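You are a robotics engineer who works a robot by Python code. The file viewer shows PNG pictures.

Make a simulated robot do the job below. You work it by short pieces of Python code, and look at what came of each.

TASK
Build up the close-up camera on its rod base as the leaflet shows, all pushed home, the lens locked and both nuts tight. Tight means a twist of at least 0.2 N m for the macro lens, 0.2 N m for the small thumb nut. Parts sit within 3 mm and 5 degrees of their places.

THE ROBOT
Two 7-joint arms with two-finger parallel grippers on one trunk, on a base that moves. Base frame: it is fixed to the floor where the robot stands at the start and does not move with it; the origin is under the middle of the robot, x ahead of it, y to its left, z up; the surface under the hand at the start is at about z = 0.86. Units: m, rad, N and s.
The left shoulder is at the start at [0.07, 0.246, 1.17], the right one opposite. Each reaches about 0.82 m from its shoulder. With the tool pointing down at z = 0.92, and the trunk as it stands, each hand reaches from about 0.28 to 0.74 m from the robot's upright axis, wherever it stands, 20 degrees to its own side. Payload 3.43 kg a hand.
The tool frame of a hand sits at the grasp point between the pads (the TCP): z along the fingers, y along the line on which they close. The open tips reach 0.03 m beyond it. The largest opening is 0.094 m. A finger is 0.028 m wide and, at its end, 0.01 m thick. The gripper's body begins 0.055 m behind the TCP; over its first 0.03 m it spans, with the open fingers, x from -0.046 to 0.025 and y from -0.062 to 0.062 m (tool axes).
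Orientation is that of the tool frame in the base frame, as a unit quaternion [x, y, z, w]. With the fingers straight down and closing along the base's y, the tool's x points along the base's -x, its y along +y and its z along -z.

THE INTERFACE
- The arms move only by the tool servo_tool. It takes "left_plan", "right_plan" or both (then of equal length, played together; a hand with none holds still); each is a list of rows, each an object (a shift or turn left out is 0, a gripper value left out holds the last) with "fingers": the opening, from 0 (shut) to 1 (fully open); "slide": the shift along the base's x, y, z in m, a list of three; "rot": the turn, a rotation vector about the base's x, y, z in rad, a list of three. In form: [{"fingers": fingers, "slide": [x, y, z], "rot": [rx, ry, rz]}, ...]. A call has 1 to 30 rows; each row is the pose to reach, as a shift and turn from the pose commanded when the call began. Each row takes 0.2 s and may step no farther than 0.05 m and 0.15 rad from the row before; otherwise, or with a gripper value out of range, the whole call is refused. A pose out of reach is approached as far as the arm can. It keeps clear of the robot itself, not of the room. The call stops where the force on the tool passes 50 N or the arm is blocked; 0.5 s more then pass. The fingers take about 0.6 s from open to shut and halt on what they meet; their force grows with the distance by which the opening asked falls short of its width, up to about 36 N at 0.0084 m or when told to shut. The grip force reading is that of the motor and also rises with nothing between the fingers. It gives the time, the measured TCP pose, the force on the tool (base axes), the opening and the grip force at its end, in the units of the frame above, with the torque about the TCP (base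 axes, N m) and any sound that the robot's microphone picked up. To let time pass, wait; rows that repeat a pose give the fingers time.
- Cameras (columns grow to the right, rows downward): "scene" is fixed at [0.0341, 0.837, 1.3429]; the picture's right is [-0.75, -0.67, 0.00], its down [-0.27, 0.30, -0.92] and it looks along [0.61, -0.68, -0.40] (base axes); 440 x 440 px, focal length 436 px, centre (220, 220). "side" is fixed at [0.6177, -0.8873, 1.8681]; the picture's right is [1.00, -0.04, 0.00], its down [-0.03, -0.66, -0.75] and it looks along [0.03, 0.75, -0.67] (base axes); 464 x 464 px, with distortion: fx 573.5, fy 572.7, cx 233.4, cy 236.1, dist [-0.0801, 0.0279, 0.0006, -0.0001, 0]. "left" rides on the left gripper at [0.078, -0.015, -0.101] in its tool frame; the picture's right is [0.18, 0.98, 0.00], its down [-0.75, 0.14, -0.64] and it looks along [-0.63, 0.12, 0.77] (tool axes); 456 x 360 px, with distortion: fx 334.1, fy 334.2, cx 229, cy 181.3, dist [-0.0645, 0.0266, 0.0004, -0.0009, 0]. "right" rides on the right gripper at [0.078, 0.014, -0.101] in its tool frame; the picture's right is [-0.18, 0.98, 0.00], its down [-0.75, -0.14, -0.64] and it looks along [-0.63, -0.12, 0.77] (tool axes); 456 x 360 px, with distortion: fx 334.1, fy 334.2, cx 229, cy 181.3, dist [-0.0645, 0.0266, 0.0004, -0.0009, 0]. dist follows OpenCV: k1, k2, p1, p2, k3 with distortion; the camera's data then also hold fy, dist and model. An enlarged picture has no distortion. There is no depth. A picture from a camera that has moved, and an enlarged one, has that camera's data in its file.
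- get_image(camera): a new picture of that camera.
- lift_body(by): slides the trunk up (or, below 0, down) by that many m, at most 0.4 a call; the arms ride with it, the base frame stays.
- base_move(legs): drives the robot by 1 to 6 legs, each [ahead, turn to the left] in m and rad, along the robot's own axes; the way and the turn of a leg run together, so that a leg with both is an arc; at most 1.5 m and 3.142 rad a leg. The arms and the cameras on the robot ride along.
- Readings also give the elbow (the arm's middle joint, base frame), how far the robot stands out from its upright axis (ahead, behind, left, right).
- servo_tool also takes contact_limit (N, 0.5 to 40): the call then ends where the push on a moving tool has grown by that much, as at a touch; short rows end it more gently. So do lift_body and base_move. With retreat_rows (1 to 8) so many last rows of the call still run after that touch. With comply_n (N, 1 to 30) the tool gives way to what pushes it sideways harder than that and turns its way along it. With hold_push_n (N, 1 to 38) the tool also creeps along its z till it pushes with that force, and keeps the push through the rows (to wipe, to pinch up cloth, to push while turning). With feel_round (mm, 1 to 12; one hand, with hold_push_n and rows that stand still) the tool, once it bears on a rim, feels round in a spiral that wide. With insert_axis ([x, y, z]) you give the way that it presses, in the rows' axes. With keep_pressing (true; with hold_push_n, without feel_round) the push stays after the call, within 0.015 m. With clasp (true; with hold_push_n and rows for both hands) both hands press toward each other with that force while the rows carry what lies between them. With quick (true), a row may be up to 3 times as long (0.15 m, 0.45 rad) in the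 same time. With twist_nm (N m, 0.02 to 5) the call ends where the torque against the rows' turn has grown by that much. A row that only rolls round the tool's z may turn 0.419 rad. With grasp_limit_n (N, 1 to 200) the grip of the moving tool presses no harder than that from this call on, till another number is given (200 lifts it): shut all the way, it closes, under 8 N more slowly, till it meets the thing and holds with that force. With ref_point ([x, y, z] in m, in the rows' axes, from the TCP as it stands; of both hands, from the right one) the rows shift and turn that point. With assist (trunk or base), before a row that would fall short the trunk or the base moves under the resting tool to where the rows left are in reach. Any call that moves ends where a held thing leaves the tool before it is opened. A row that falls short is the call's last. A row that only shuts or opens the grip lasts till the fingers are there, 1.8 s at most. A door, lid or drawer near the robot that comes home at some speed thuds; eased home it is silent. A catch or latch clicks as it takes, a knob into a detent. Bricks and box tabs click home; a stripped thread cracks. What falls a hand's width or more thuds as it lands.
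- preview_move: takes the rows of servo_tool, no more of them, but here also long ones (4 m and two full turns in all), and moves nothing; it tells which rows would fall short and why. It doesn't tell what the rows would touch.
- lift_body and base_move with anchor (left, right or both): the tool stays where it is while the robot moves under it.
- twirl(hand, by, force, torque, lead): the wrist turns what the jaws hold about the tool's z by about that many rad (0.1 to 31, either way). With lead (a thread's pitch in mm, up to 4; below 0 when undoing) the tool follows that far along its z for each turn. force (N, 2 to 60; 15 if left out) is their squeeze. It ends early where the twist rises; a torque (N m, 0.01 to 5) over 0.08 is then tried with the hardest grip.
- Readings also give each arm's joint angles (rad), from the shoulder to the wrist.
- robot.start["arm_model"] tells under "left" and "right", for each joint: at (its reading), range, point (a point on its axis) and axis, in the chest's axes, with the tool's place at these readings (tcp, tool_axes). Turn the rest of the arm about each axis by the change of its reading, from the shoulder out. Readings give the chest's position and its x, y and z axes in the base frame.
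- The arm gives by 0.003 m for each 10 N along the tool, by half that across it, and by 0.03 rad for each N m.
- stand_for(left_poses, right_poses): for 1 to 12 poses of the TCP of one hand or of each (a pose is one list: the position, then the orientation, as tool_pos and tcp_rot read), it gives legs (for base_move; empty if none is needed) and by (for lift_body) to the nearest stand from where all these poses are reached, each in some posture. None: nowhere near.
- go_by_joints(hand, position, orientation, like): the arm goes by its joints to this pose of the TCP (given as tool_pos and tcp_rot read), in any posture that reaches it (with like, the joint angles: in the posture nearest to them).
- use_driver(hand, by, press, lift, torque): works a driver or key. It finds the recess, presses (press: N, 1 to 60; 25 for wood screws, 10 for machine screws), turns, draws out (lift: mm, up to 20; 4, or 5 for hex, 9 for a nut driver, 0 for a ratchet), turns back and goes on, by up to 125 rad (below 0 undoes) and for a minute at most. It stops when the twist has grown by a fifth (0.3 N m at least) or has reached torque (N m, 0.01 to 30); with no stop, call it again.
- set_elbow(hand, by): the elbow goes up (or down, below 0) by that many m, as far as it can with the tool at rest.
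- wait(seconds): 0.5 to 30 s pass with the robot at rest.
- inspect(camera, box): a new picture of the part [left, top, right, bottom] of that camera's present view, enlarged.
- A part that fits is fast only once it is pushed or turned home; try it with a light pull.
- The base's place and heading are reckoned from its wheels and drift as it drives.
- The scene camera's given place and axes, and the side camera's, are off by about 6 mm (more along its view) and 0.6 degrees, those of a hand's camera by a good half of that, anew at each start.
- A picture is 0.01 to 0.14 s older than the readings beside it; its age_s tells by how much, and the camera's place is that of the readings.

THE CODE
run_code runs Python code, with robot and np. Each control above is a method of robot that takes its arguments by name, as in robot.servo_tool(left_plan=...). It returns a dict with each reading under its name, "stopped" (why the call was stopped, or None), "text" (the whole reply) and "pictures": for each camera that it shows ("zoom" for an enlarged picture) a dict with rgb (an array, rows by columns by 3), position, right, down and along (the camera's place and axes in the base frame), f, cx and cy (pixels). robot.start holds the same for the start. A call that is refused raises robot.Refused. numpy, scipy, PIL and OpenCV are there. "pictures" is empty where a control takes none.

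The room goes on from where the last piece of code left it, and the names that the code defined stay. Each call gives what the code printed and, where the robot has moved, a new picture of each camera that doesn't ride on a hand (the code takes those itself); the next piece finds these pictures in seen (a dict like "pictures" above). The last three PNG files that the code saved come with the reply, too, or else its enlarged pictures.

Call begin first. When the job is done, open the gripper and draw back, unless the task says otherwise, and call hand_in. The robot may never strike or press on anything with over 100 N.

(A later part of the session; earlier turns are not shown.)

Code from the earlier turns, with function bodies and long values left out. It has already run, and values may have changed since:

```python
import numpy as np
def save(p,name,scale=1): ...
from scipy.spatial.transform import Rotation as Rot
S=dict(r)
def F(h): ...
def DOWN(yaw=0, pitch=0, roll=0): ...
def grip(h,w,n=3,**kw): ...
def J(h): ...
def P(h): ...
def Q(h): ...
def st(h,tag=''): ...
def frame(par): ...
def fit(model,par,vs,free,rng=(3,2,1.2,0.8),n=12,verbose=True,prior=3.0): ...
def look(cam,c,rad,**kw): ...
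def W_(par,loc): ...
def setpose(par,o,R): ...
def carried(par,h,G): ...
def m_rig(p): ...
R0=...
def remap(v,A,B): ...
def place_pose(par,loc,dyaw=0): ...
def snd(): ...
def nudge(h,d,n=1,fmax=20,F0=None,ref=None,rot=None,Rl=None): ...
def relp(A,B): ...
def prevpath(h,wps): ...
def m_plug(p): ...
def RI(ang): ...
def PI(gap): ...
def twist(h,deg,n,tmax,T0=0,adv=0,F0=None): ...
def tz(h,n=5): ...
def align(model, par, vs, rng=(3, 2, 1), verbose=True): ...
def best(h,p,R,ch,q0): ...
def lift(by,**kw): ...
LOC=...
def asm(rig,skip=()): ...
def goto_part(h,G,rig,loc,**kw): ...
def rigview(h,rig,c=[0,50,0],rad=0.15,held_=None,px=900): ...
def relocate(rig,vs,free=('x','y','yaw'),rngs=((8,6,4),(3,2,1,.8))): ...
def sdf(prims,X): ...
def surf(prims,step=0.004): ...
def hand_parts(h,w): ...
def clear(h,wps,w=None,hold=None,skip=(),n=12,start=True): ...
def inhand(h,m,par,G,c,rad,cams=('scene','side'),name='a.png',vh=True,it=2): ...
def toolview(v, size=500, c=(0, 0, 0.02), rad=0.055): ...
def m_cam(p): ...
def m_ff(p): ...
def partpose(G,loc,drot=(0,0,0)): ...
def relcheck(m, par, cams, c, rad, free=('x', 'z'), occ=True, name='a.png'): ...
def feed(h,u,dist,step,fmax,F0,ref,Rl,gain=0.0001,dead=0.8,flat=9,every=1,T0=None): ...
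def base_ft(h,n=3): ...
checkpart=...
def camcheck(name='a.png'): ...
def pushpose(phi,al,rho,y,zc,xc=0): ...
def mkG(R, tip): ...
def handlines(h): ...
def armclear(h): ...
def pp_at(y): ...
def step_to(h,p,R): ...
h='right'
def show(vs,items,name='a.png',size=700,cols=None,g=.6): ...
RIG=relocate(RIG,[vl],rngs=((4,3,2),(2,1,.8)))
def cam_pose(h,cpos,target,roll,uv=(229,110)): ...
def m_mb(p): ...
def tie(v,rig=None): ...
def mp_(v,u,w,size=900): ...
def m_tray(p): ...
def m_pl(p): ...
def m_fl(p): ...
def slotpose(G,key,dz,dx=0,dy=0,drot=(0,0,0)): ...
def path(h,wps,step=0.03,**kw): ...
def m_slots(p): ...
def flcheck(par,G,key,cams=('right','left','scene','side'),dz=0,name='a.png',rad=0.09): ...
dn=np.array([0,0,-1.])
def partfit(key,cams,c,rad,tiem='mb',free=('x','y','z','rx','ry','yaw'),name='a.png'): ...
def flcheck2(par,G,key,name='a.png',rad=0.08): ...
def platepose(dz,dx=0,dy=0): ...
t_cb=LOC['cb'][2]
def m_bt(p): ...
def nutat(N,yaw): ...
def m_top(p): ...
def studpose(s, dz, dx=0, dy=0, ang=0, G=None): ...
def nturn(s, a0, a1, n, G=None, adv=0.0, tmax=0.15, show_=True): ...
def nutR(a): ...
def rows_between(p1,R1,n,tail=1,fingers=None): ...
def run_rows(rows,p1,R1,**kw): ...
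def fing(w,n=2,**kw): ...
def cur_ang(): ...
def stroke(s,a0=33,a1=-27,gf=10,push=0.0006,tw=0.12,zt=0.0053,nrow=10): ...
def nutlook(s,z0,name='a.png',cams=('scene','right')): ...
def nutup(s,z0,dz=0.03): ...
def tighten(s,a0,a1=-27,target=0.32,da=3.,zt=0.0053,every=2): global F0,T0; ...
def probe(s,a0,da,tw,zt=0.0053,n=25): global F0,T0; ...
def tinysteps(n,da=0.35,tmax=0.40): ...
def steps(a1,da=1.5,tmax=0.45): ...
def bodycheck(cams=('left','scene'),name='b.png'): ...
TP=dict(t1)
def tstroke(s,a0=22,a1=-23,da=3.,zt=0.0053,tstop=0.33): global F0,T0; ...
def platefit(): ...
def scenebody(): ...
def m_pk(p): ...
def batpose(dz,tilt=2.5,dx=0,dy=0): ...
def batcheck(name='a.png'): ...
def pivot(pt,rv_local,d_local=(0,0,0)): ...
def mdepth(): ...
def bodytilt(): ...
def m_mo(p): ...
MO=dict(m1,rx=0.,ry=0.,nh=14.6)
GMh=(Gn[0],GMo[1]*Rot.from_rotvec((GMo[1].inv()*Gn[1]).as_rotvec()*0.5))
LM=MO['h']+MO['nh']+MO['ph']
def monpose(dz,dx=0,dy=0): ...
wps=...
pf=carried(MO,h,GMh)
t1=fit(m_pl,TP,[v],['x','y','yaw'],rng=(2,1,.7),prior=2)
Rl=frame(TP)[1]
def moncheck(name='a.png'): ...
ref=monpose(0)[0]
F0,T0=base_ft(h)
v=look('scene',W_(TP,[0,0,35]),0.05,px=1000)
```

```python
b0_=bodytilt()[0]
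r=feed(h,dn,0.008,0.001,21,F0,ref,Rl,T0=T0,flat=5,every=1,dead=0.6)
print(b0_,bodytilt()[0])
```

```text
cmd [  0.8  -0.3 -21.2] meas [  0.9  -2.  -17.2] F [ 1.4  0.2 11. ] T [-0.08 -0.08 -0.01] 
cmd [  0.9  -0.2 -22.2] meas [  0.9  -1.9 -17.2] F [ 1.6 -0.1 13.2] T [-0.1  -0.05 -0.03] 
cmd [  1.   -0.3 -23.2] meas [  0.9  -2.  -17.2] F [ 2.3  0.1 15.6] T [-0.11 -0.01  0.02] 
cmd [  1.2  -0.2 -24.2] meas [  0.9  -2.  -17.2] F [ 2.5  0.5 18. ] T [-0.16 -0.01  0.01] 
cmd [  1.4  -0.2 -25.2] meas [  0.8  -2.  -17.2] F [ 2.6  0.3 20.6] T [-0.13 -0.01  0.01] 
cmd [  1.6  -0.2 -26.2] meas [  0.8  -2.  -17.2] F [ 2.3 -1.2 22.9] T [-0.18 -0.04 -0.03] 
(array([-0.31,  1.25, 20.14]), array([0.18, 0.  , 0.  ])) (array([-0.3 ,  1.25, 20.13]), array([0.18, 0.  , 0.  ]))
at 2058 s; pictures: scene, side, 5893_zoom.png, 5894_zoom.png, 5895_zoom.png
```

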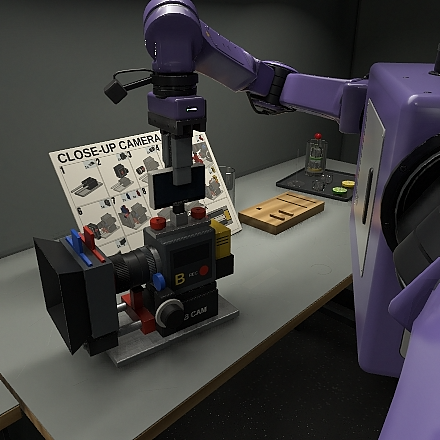

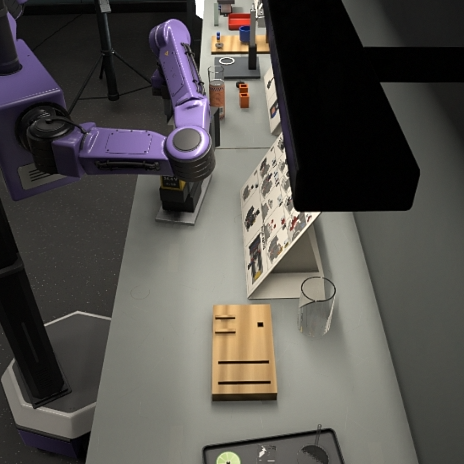

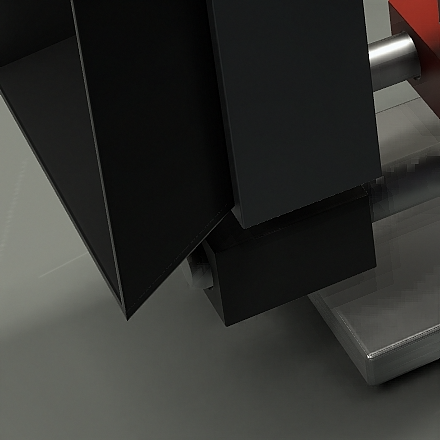

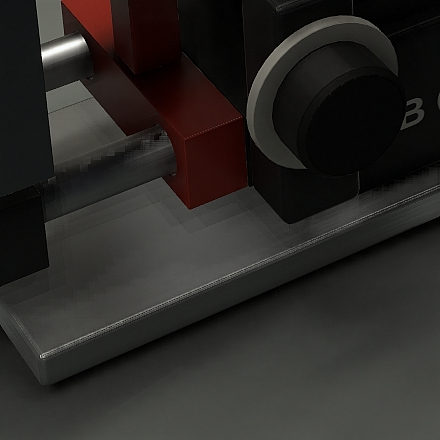

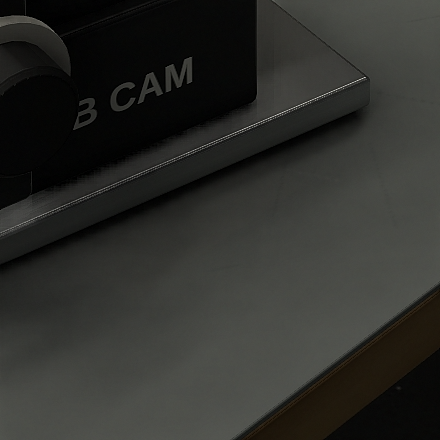

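```python
nudge(h,Rl.apply([-0.0005,0,0.004]),2,F0=F0,ref=ref,Rl=Rl,fmax=30)
for i in range(5):
    nudge(h,[0,0,0.0006],1,F0=F0,ref=ref,Rl=Rl)
    if (F(h)-F0)[2]<-1.5: break
nudge(h,[0,0,-0.0012],1,F0=F0,ref=ref,Rl=Rl)
grip(h,0.028,4); print(snd()); path(h,[(P(h)+[0,0,0.045],Q(h))],0.008,contact_limit=3)
LOC['mo']=(m_mo,dict(MO,rx=0,ry=0),frame(RIG)[1].inv().apply(W_(TP,[0,0,TP['h']+MO['h']+MO['nh']])-frame(RIG)[0])*1e3,Rot.from_euler('z',TP['yaw']-RIG['yaw'],degrees=True))
p=partfit('mo',('scene','right'),[0,-50,195],0.09,tiem='pl')
```

```text
cmd [  1.1  -0.2 -22.2] meas [  0.9  -1.9 -17.2] F [ 1.4 -1.  12.4] T [-0.06 -0.09  0.02] op 0.0174 []
cmd [  0.6  -0.2 -18.2] meas [  0.9  -1.9 -17.2] F [ 1.9 -1.1  3. ] T [-0.   -0.12  0.03] op 0.0174 []
cmd [  0.6  -0.2 -17.6] meas [  1.   -1.9 -17.2] F [ 0.1 -0.9  1.2] T [ 0.03 -0.14  0.01] op 0.0174 []
cmd [  0.6  -0.2 -17. ] meas [  1.   -1.9 -17.2] F [-0.  -1.   0.7] T [ 0.01 -0.12 -0.04] op 0.0174 []
cmd [  0.6  -0.2 -16.4] meas [  0.9  -1.8 -17.2] F [ 1.4 -1.4 -1.5] T [ 0.01 -0.12 -0.01] op 0.0174 []
cmd [  0.6  -0.2 -17.6] meas [  1.   -1.9 -17.2] F [-0.4 -0.9  0.7] T [ 0.02 -0.12 -0.02] op 0.0174 []
grip right p [0.5338 0.398  1.1554] z [-0.001 -0.002 -1.   ] y [ 0.972 -0.234 -0.   ] F [-0.22 -0.17 -0.1 ] T [0.   0.02 0.04] op 0.0286 g 0.1 elb [0.58 0.08 1.24] stop None
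[]
scene [-0.03  0.1  -0.44]; right [ 0.09 -0.01 -0.06]; 
{'x': 534.01, 'y': 397.92, 'z': 1146.4, 'rx': -0.65, 'ry': -0.47, 'yaw': -13.78} [(157, 0.14), (99, 0.11)]
mo in rig (array([  0.15, -49.33, 236.73]), array([-0.66, -0.46, -1.57]))
at 2067 s; pictures: scene, side, a.png
```

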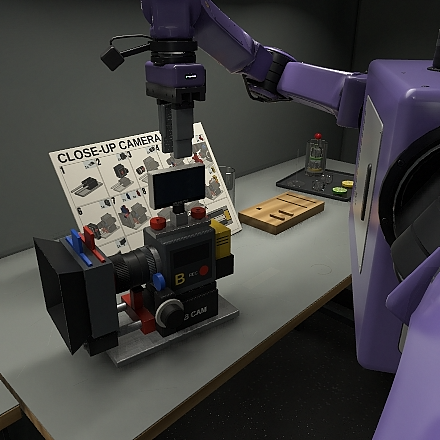

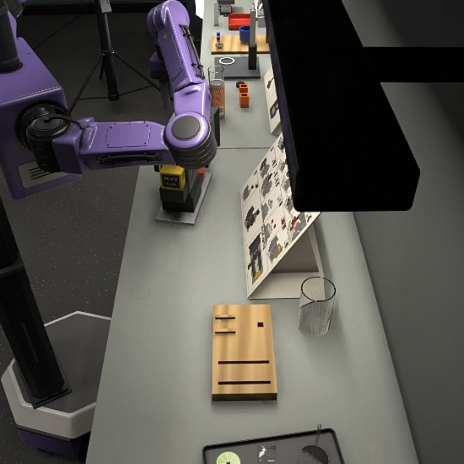

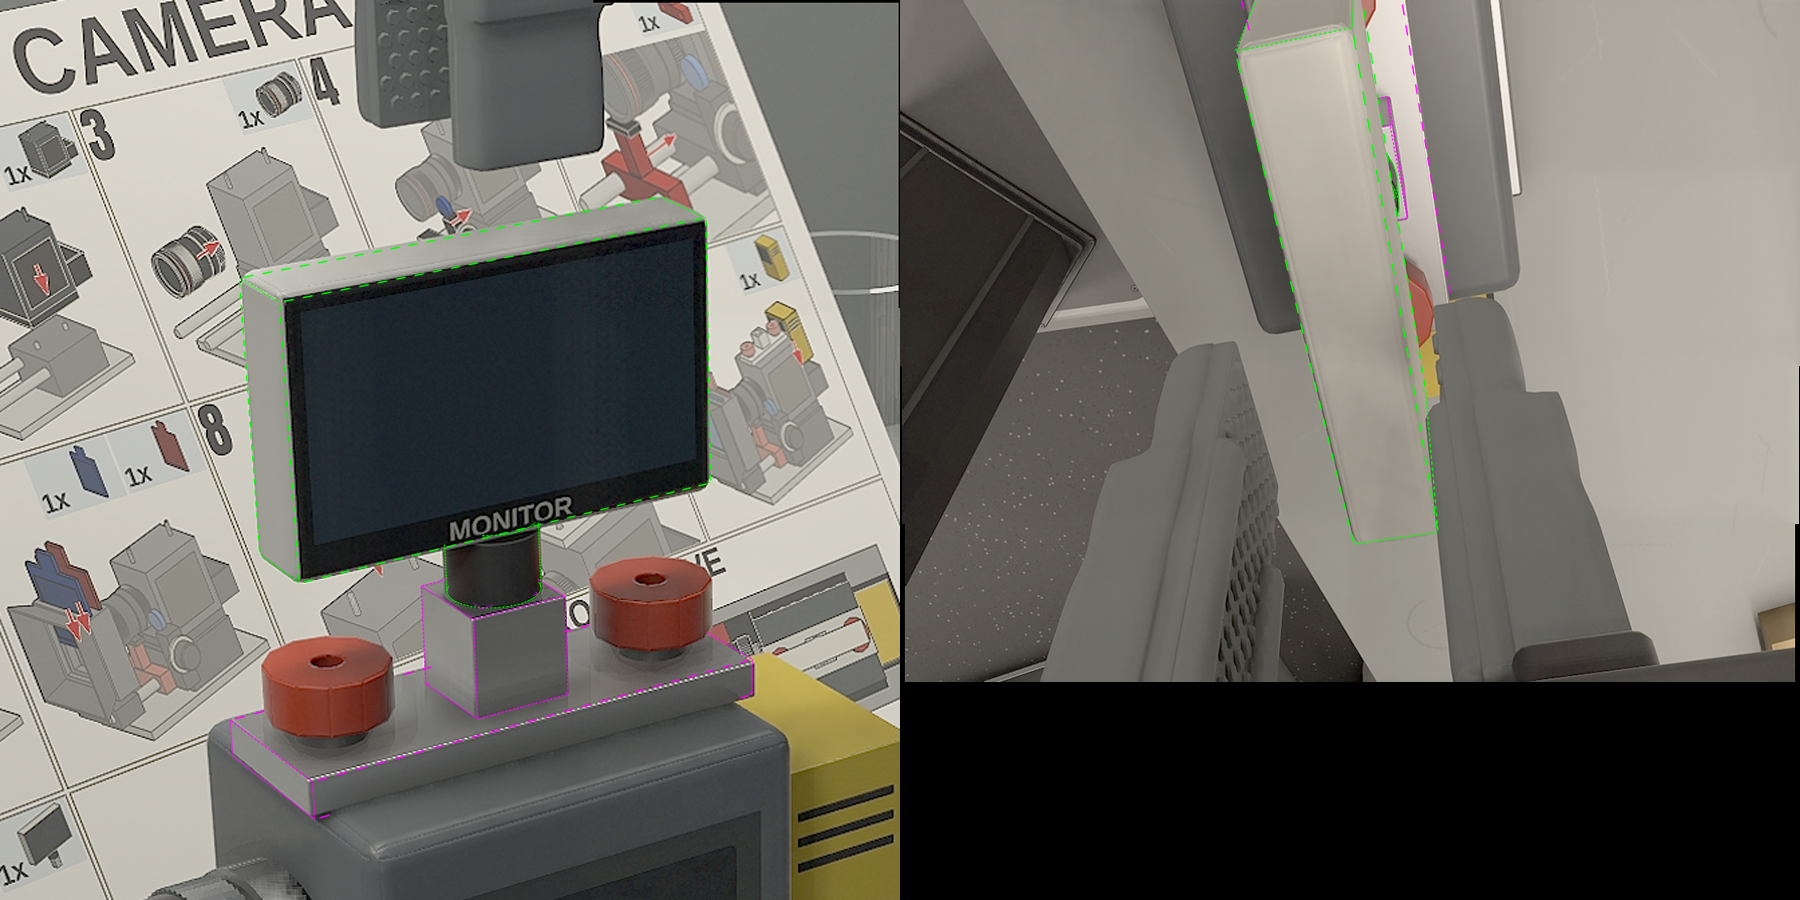

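```python
wps=[(P(h)+[0.03,-0.01,0.01],Q(h)),(np.array([0.65,0.31,1.18]),DOWN(-45,0)),(np.array([0.67,0.30,1.12]),DOWN(0,0))]
c=clear(h,wps,w=0.09); r=prevpath(h,wps+[(np.array([0.67,0.14,1.12]),DOWN(-10,0))])
if c>0.012 and 'every row' in r['text']:
    path(h,wps[:1]); path(h,wps[1:],0.025,fingers=1.0); la=look(h,[0.725,0.31,0.915],0.10,px=1300)
    path(h,[(np.array([0.67,0.14,1.12]),DOWN(-10,0))],0.03); lb=look(h,[0.725,0.13,0.915],0.115,px=1400)
    save(np.ascontiguousarray(la['rgb'][::-1,::-1]),'a.png'); save(np.ascontiguousarray(lb['rgb'][::-1,::-1]),'b.png')
```

```text
clear: [('fing/mo', 23.4), ('cam/mo', 71.3), ('fing/pl', 97.1), ('fing/n1', 98.7), ('fing/cb', 102.3), ('palm/mo', 102.7)]
right every row is in reach
at 2076 s; pictures: scene, side, a.png, b.png
```

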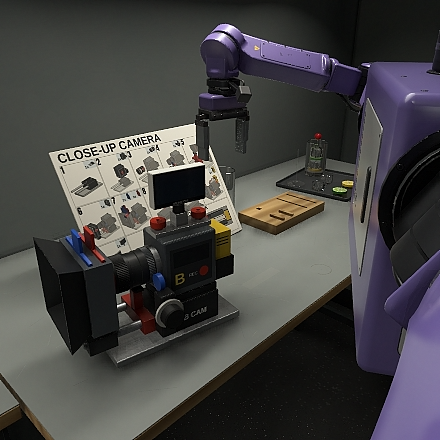

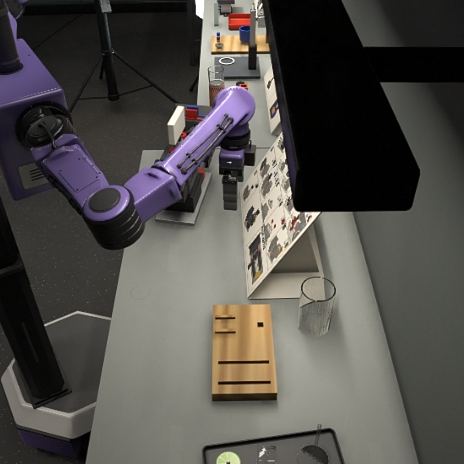

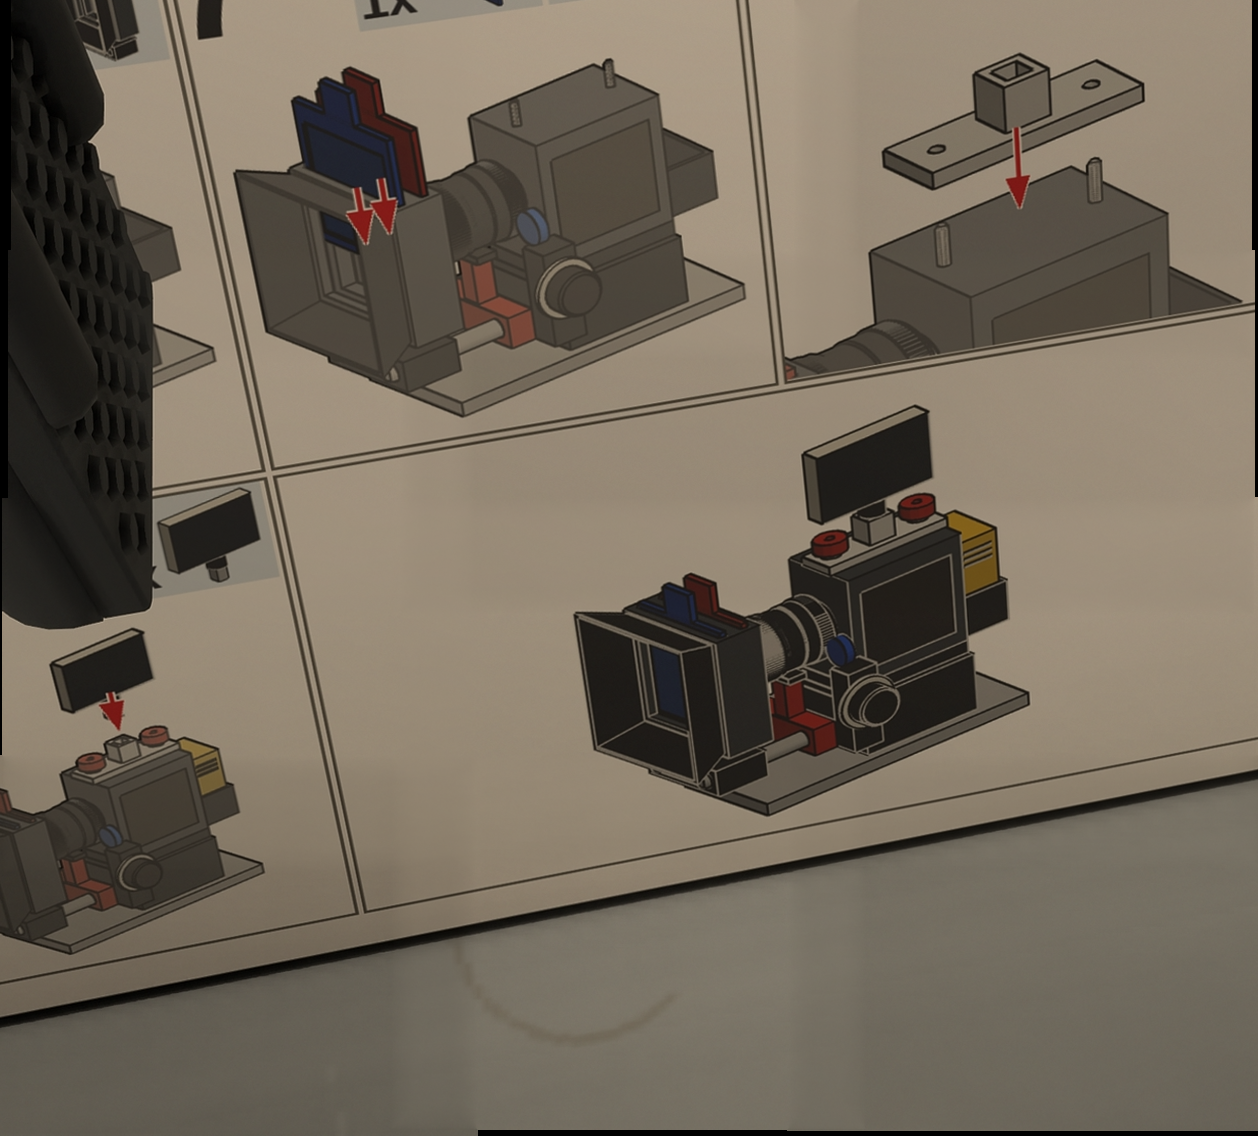

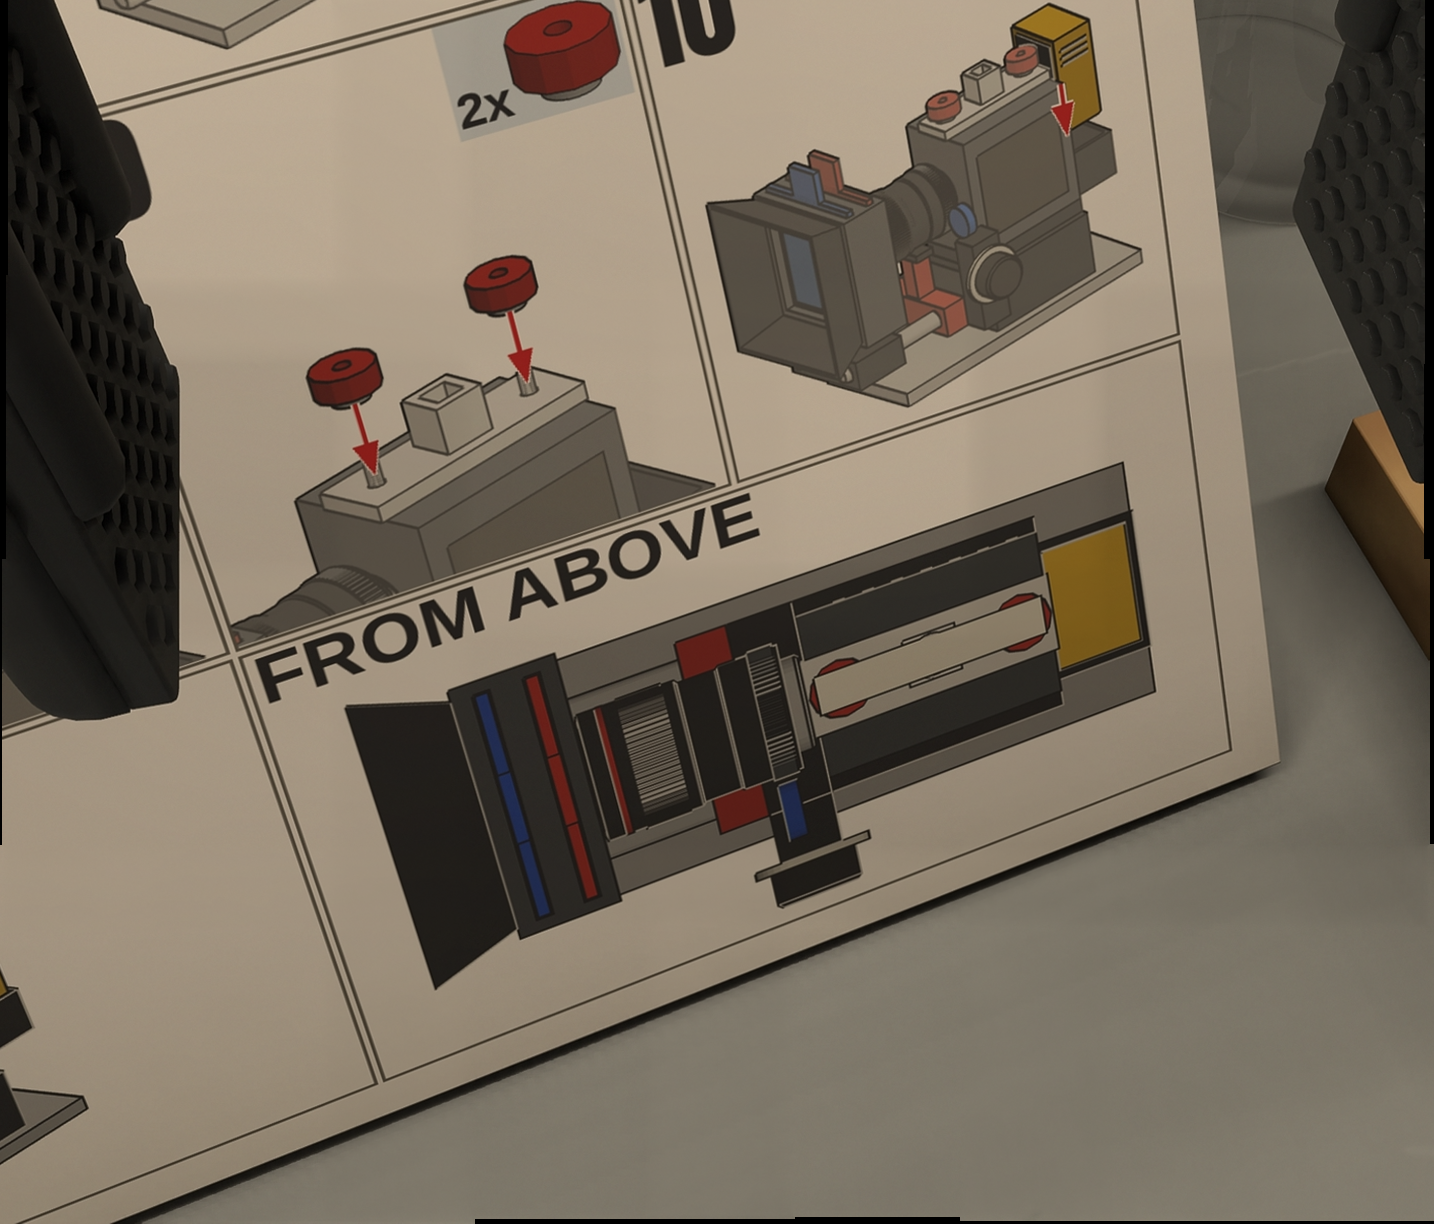

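```python
Rv=DOWN(RIG['yaw']-180,0)
wps=[(np.array([0.66,0.15,1.14]),DOWN(-100,0)),(np.array([0.65,0.22,1.16]),Rv),(W_(RIG,[100,0,270]),Rv),(W_(RIG,[95,70,255]),Rv)]
c=clear(h,wps,w=0.094); r=prevpath(h,wps)
if c>0.02 and 'every row' in r['text']:
    for w in wps:
        if not path(h,[w],0.03): break
        print('arm axis clearance',round(armclear(h),3),S['right_elbow'])
        if armclear(h)<0.10: break
    vf=look(h,W_(RIG,[0,50,60]),0.14,px=1400); vf['occ']=asm(RIG); vf=tie(vf)
    vsn=remap(look('scene',W_(RIG,[0,20,90]),0.20,px=1400),R0,RIG); vsn['occ']=asm(RIG); vsn=tie(vsn)
    save((255*(vf['rgb']/255.)**.55).astype('uint8'),'a.png'); save((255*(vsn['rgb']/255.)**.55).astype('uint8'),'b.png')
    for key in('ff','ls','mb'): checkpart(key,[vf,vsn],free=('x','y','z','yaw'))
    c0=setpose({'ll':78.7},*place_pose(RIG,t_cb))
    for v in(vf,vsn): v['occ']=asm(RIG,skip=('cb','ln'))+[(m_rig,RIG)]
    c1=fit(m_cam,c0,[vf,vsn],['x','y','z','yaw'],rng=(3,2,1,.7),prior=2); print('body in rig',relp(RIG,c1),'lens front',(frame(RIG)[1].inv().apply(W_(c1,[0,88,64.4])-frame(RIG)[0])*1e3).round(2))
```

```text
clear: [('fing/mo', 72.4), ('fing/fb', 85.2), ('fing/fr', 86.5), ('fing/mb', 86.9), ('palm/mo', 92.2), ('fing/n2', 98.5)]
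right right hand would fall short: row 2, 3, 4 (row 2: joint 1, 7 at its end (1 is at the shoulder); short by 0.042 m and 2.775 rad; another posture of the arm reaches the last pose; with assist the robot looks for a place from which the rows are in reach)
at 2076 s; pictures: scene, side
```

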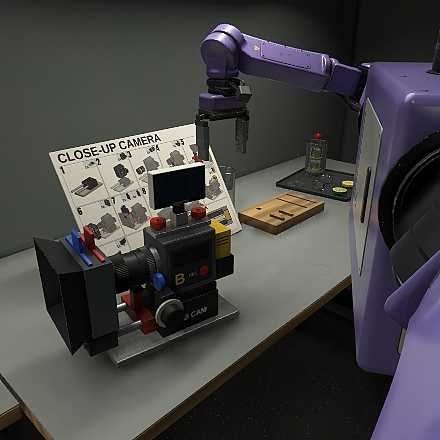

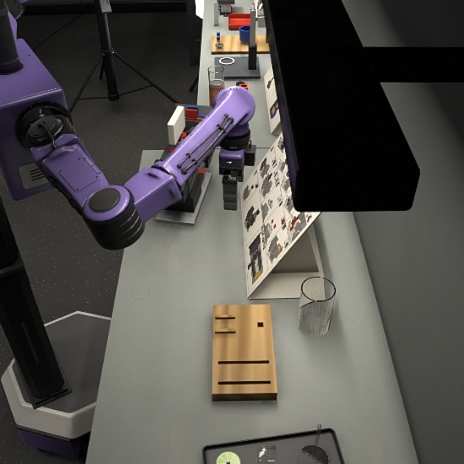

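```python
path(h,wps[:1],0.03); wps=wps[1:]
c=clear(h,wps,w=0.094); r=prevpath(h,wps)
def finalfit(vs):
    for key in('ff','ls','mb'): checkpart(key,vs,free=('x','y','z','yaw'))
    c0=setpose({'ll':78.7},*place_pose(RIG,t_cb))
    for v in vs: v['occ']=asm(RIG,skip=('cb','ln'))+[(m_rig,RIG)]
    c1=fit(m_cam,c0,vs,['x','y','z','yaw'],rng=(3,2,1,.7),prior=2); print('body in rig',relp(RIG,c1),'lens front',(frame(RIG)[1].inv().apply(W_(c1,[0,88,64.4])-frame(RIG)[0])*1e3).round(2))
if c>0.02 and 'every row' in r['text']:
    for w in wps:
        if not path(h,[w],0.03): break
        print('arm axis clearance',round(armclear(h),3),S['right_elbow'])
        if armclear(h)<0.10: break
    vf=look(h,W_(RIG,[0,50,60]),0.14,px=1400); vf['occ']=asm(RIG); vf=tie(vf)
    vsn=remap(look('scene',W_(RIG,[0,20,90]),0.20,px=1400),R0,RIG); vsn['occ']=asm(RIG); vsn=tie(vsn)
    save((255*(vf['rgb']/255.)**.55).astype('uint8'),'a.png'); save((255*(vsn['rgb']/255.)**.55).astype('uint8'),'b.png')
    finalfit([vf,vsn])
```

```text
clear: [('fing/mo', 72.4), ('fing/fb', 85.2), ('fing/fr', 86.5), ('fing/mb', 86.9), ('palm/mo', 92.2), ('fing/n2', 98.5)]
right every row is in reach
arm axis clearance 0.27 [0.4994, -0.0679, 1.256]
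arm axis clearance 0.221 [0.5796, 0.1023, 1.3024]
arm axis clearance 0.195 [0.584, 0.171, 1.2922]
tie [1.06 0.88 1.2 ]
tie [-0.39  0.35  0.51]
rig off [-0.03 -0.02 -0.  ]
{'x': 545.43, 'y': 458.95, 'z': 908.07, 'yaw': -12.31} [(128, 0.14), (175, 0.15)]
ff in rig (array([-1.58, 12.75, -1.59]), array([ 0. ,  0. , -0.1]))
rig off [-0.03 -0.02 -0.  ]
{'x': 552.28, 'y': 481.54, 'z': 909.06, 'yaw': -12.61} [(187, 0.09), (265, 0.09)]
ls in rig (array([ 0.34, 36.28, -0.6 ]), array([ 0.  ,  0.  , -0.39]))
rig off [-0.03 -0.02 -0.  ]
{'x': 568.22, 'y': 553.74, 'z': 908.91, 'yaw': -12.96} [(244, 0.19), (258, 0.17)]
mb in rig (array([  0.64, 110.22,  -0.75]), array([ 0.  ,  0.  , -0.74]))
{'x': 544.57, 'y': 446.71, 'z': 929.65, 'yaw': -12.76} [(242, 0.17), (226, 0.16)]
body in rig (array([ 0.14,  0.59, 19.99]), array([ 0.  ,  0.  , -0.55])) lens front [ 0.98 88.59 84.39]
at 2090 s; pictures: scene, side, a.png, b.png
```

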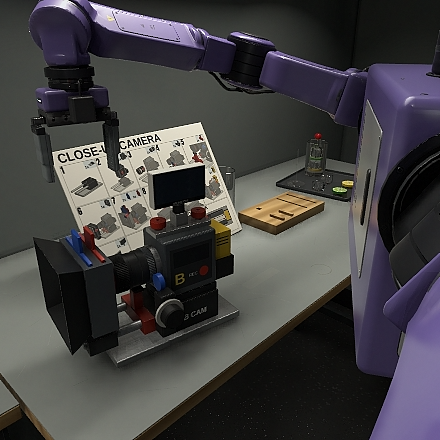

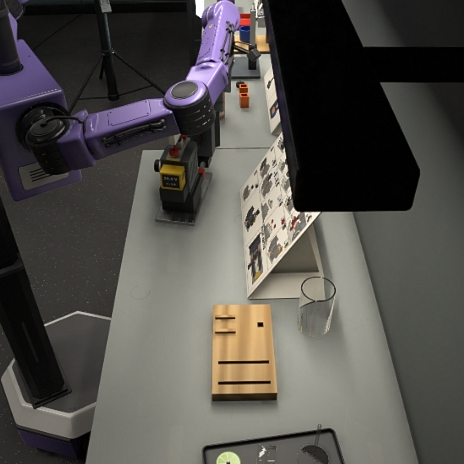

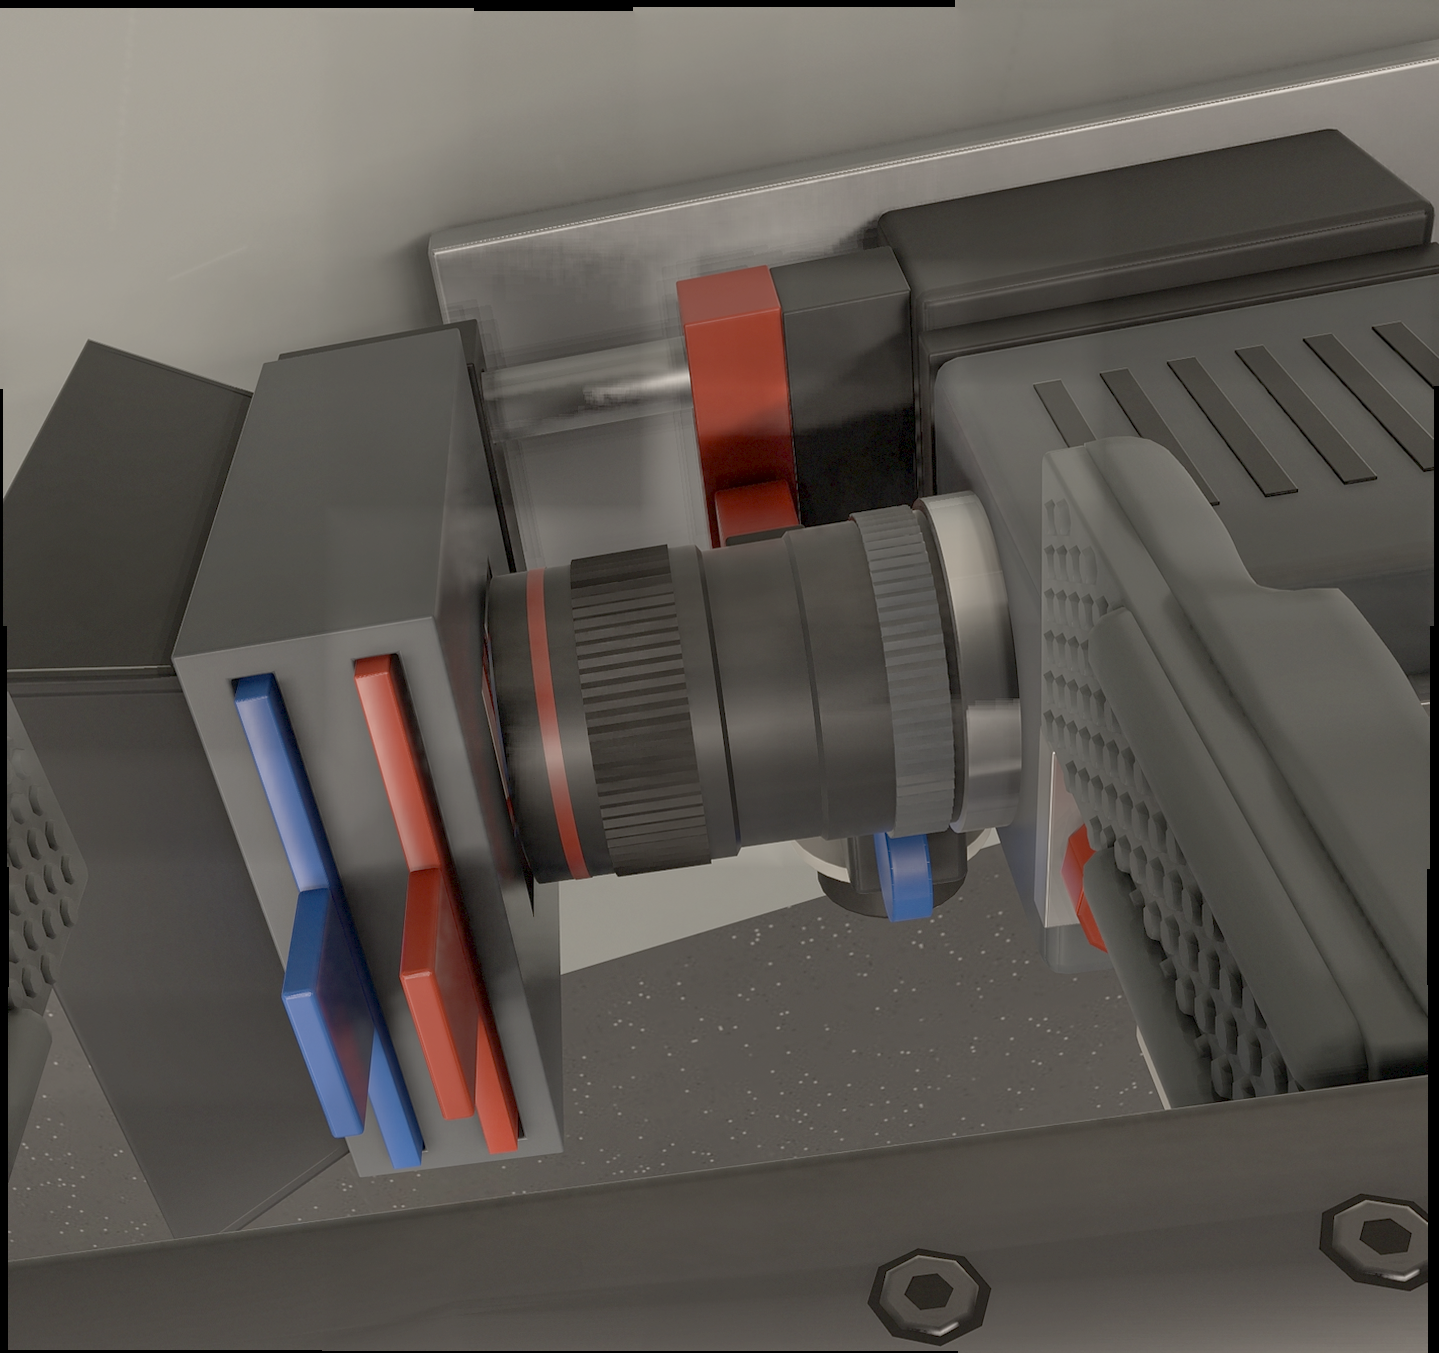

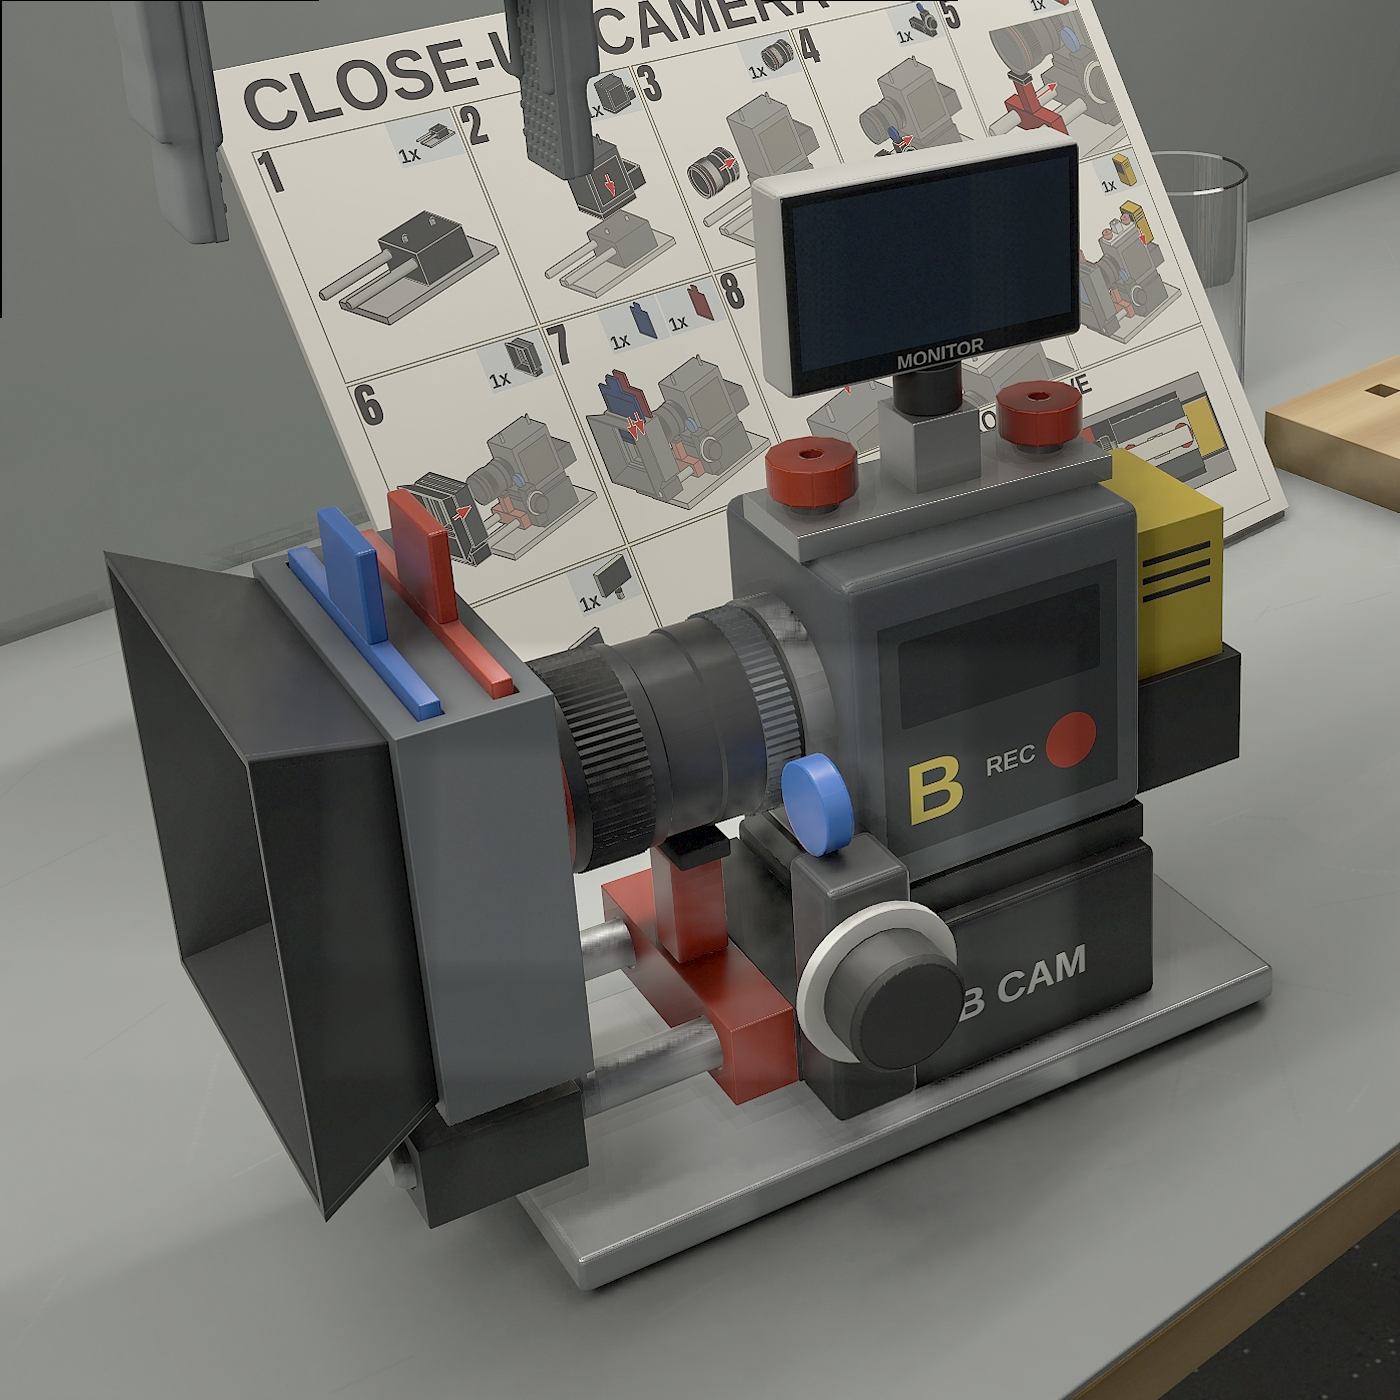

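```python
h='right'
wps=[(W_(RIG,[100,0,270]),Rv),(np.array([0.65,0.22,1.16]),Rv),(np.array([0.60,0.0,1.15]),Rv)]
print([np.round(w[0],3) for w in wps])
try:
    print(clear(h,wps))
except Exception as e: print('clear err',e)
try:
    print(prevpath(h,wps))
except Exception as e: print('prev err',e)
```

```text
[array([0.642, 0.425, 1.18 ]), array([0.65, 0.22, 1.16]), array([0.6 , 0.  , 1.15])]
clear: [('fing/mo', 72.4), ('fing/fb', 84.6), ('fing/fr', 85.9), ('fing/mb', 86.2), ('palm/mo', 91.8), ('fing/n2', 98.0)]
0.07241341828266003
right every row is in reach
{'stopped': None, 'text': 'every row is in reach', 'every row is in reach': '', 'pictures': {}}
at 2090 s; pictures: scene, side
```

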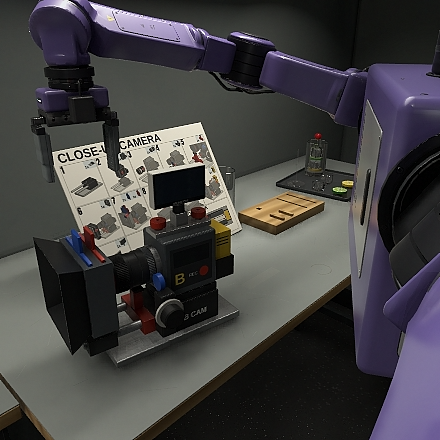

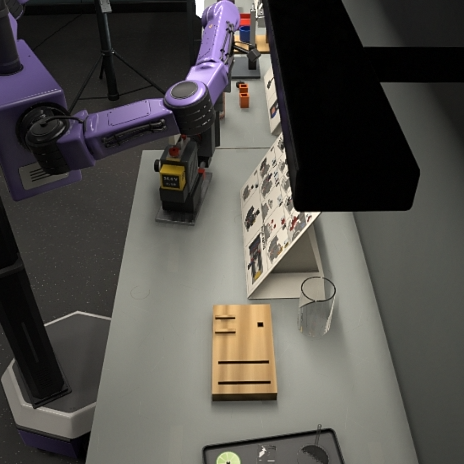

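```python
r=path(h,wps,0.03)
try:
    print(r['stopped'], r['text'][:900])
except Exception as e: print(e, r)
```

```text
'bool' object is not subscriptable True
at 2097 s; pictures: scene, side
```

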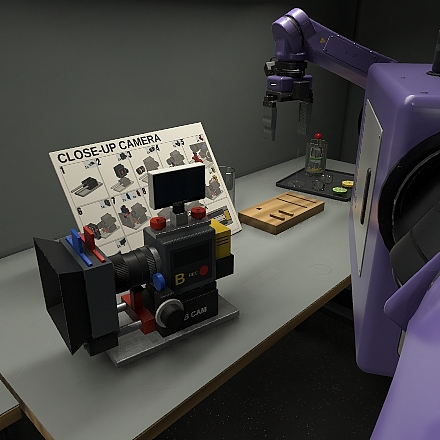

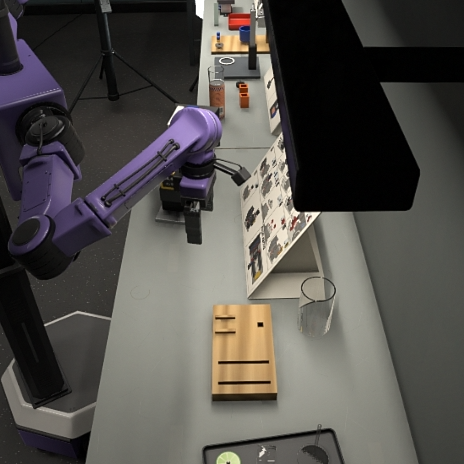

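```python
r=robot.wait(seconds=3)
print(r['text'][:1500])
from PIL import Image
z=robot.inspect(camera='scene',box=[20,150,260,390])
Image.fromarray(z['pictures']['zoom']['rgb']).resize((900,900)).save('final.png')
```

```text
time_s: 2099.7
left_tool_pos: [0.3115, 0.8641, 1.2999]
left_tcp_rot: [-0.137, 0.895, -0.42, 0.062]
left_wrist_force: [-0.5, -0.3, -0.7]
left_mean force: [-0.07, -0.06, 0.06]
left_ft_torque: [0.0, -0.03, 0.0]
left_opening: 0.0903
left_grasp_force: 0.0
left_joint angles: [2.131, 1.333, 1.447, 1.419, 0.428, -2.492, 1.264]
left_elbow: [0.0044, 0.8551, 1.2786]
right_tool_pos: [0.5993, -0.0007, 1.1511]
right_tcp_rot: [0.994, -0.108, 0.0, 0.001]
right_wrist_force: [0.6, 0.0, 0.0]
right_mean force: [-0.03, -0.07, 0.03]
right_ft_torque: [-0.05, 0.0, -0.01]
right_opening: 0.0937
right_grasp_force: 0.0
right_joint angles: [1.834, 2.082, 1.747, 2.157, 0.613, 2.616, -0.271]
right_elbow: [0.3289, -0.1453, 1.2053]
trunk travel left (down, up): [-0.807, 0.033]
robot x, y, heading: [0.12, 0.3245, 0.509]
stands out: [0.512, 0.272, 0.591, 0.603]
chest position: [0.1198, 0.3244, 1.23]
chest axes: [[0.8758, 0.4827, -0.0001], [-0.4827, 0.8758, 0.0], [0.0001, 0.0, 1.0]]
at 2100 s; pictures: scene, side, final.png
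```

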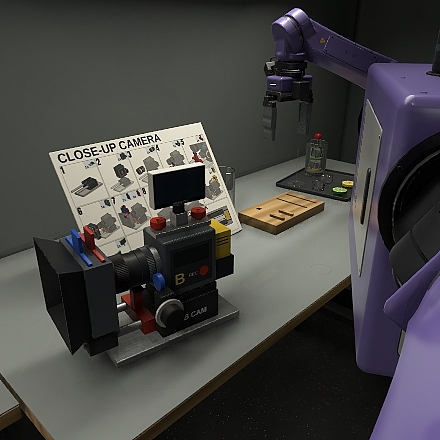

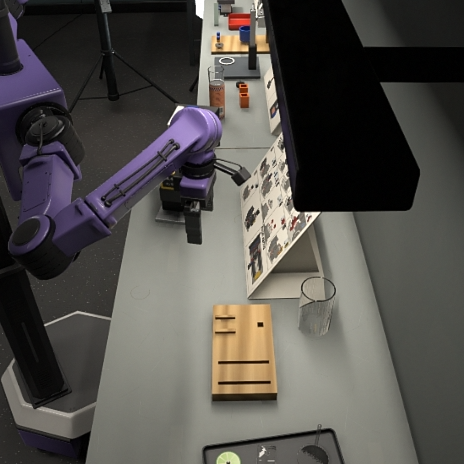

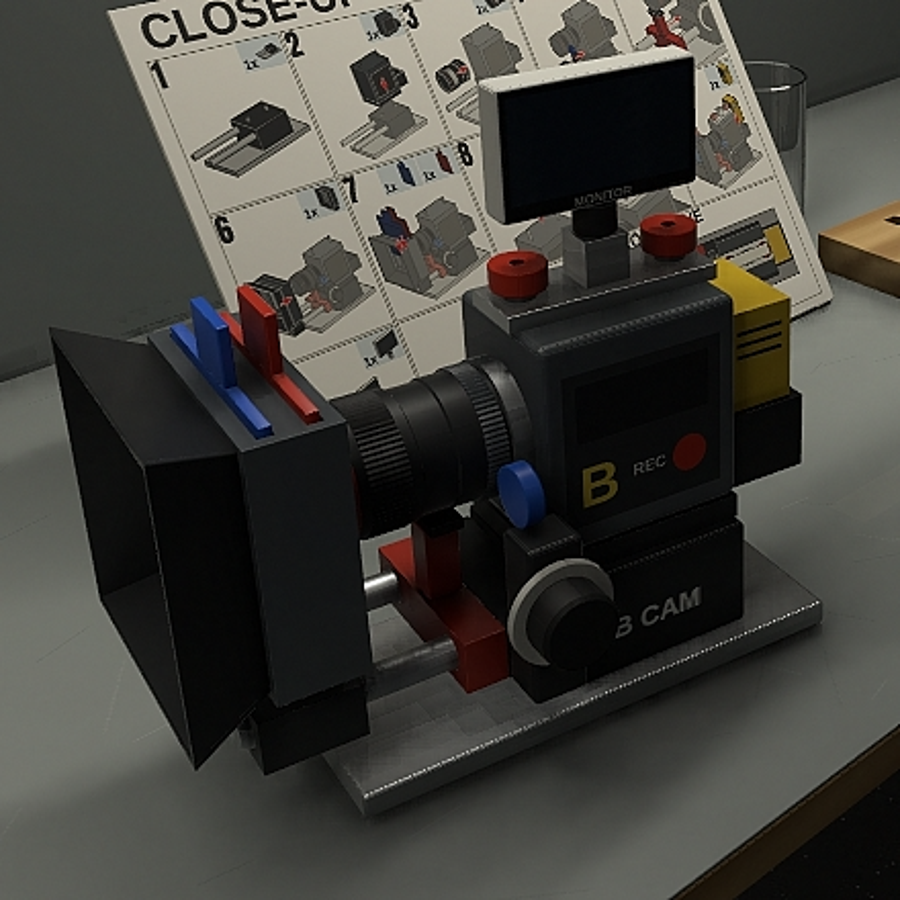

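Request:
hand_in()

```text
Handed in.
```

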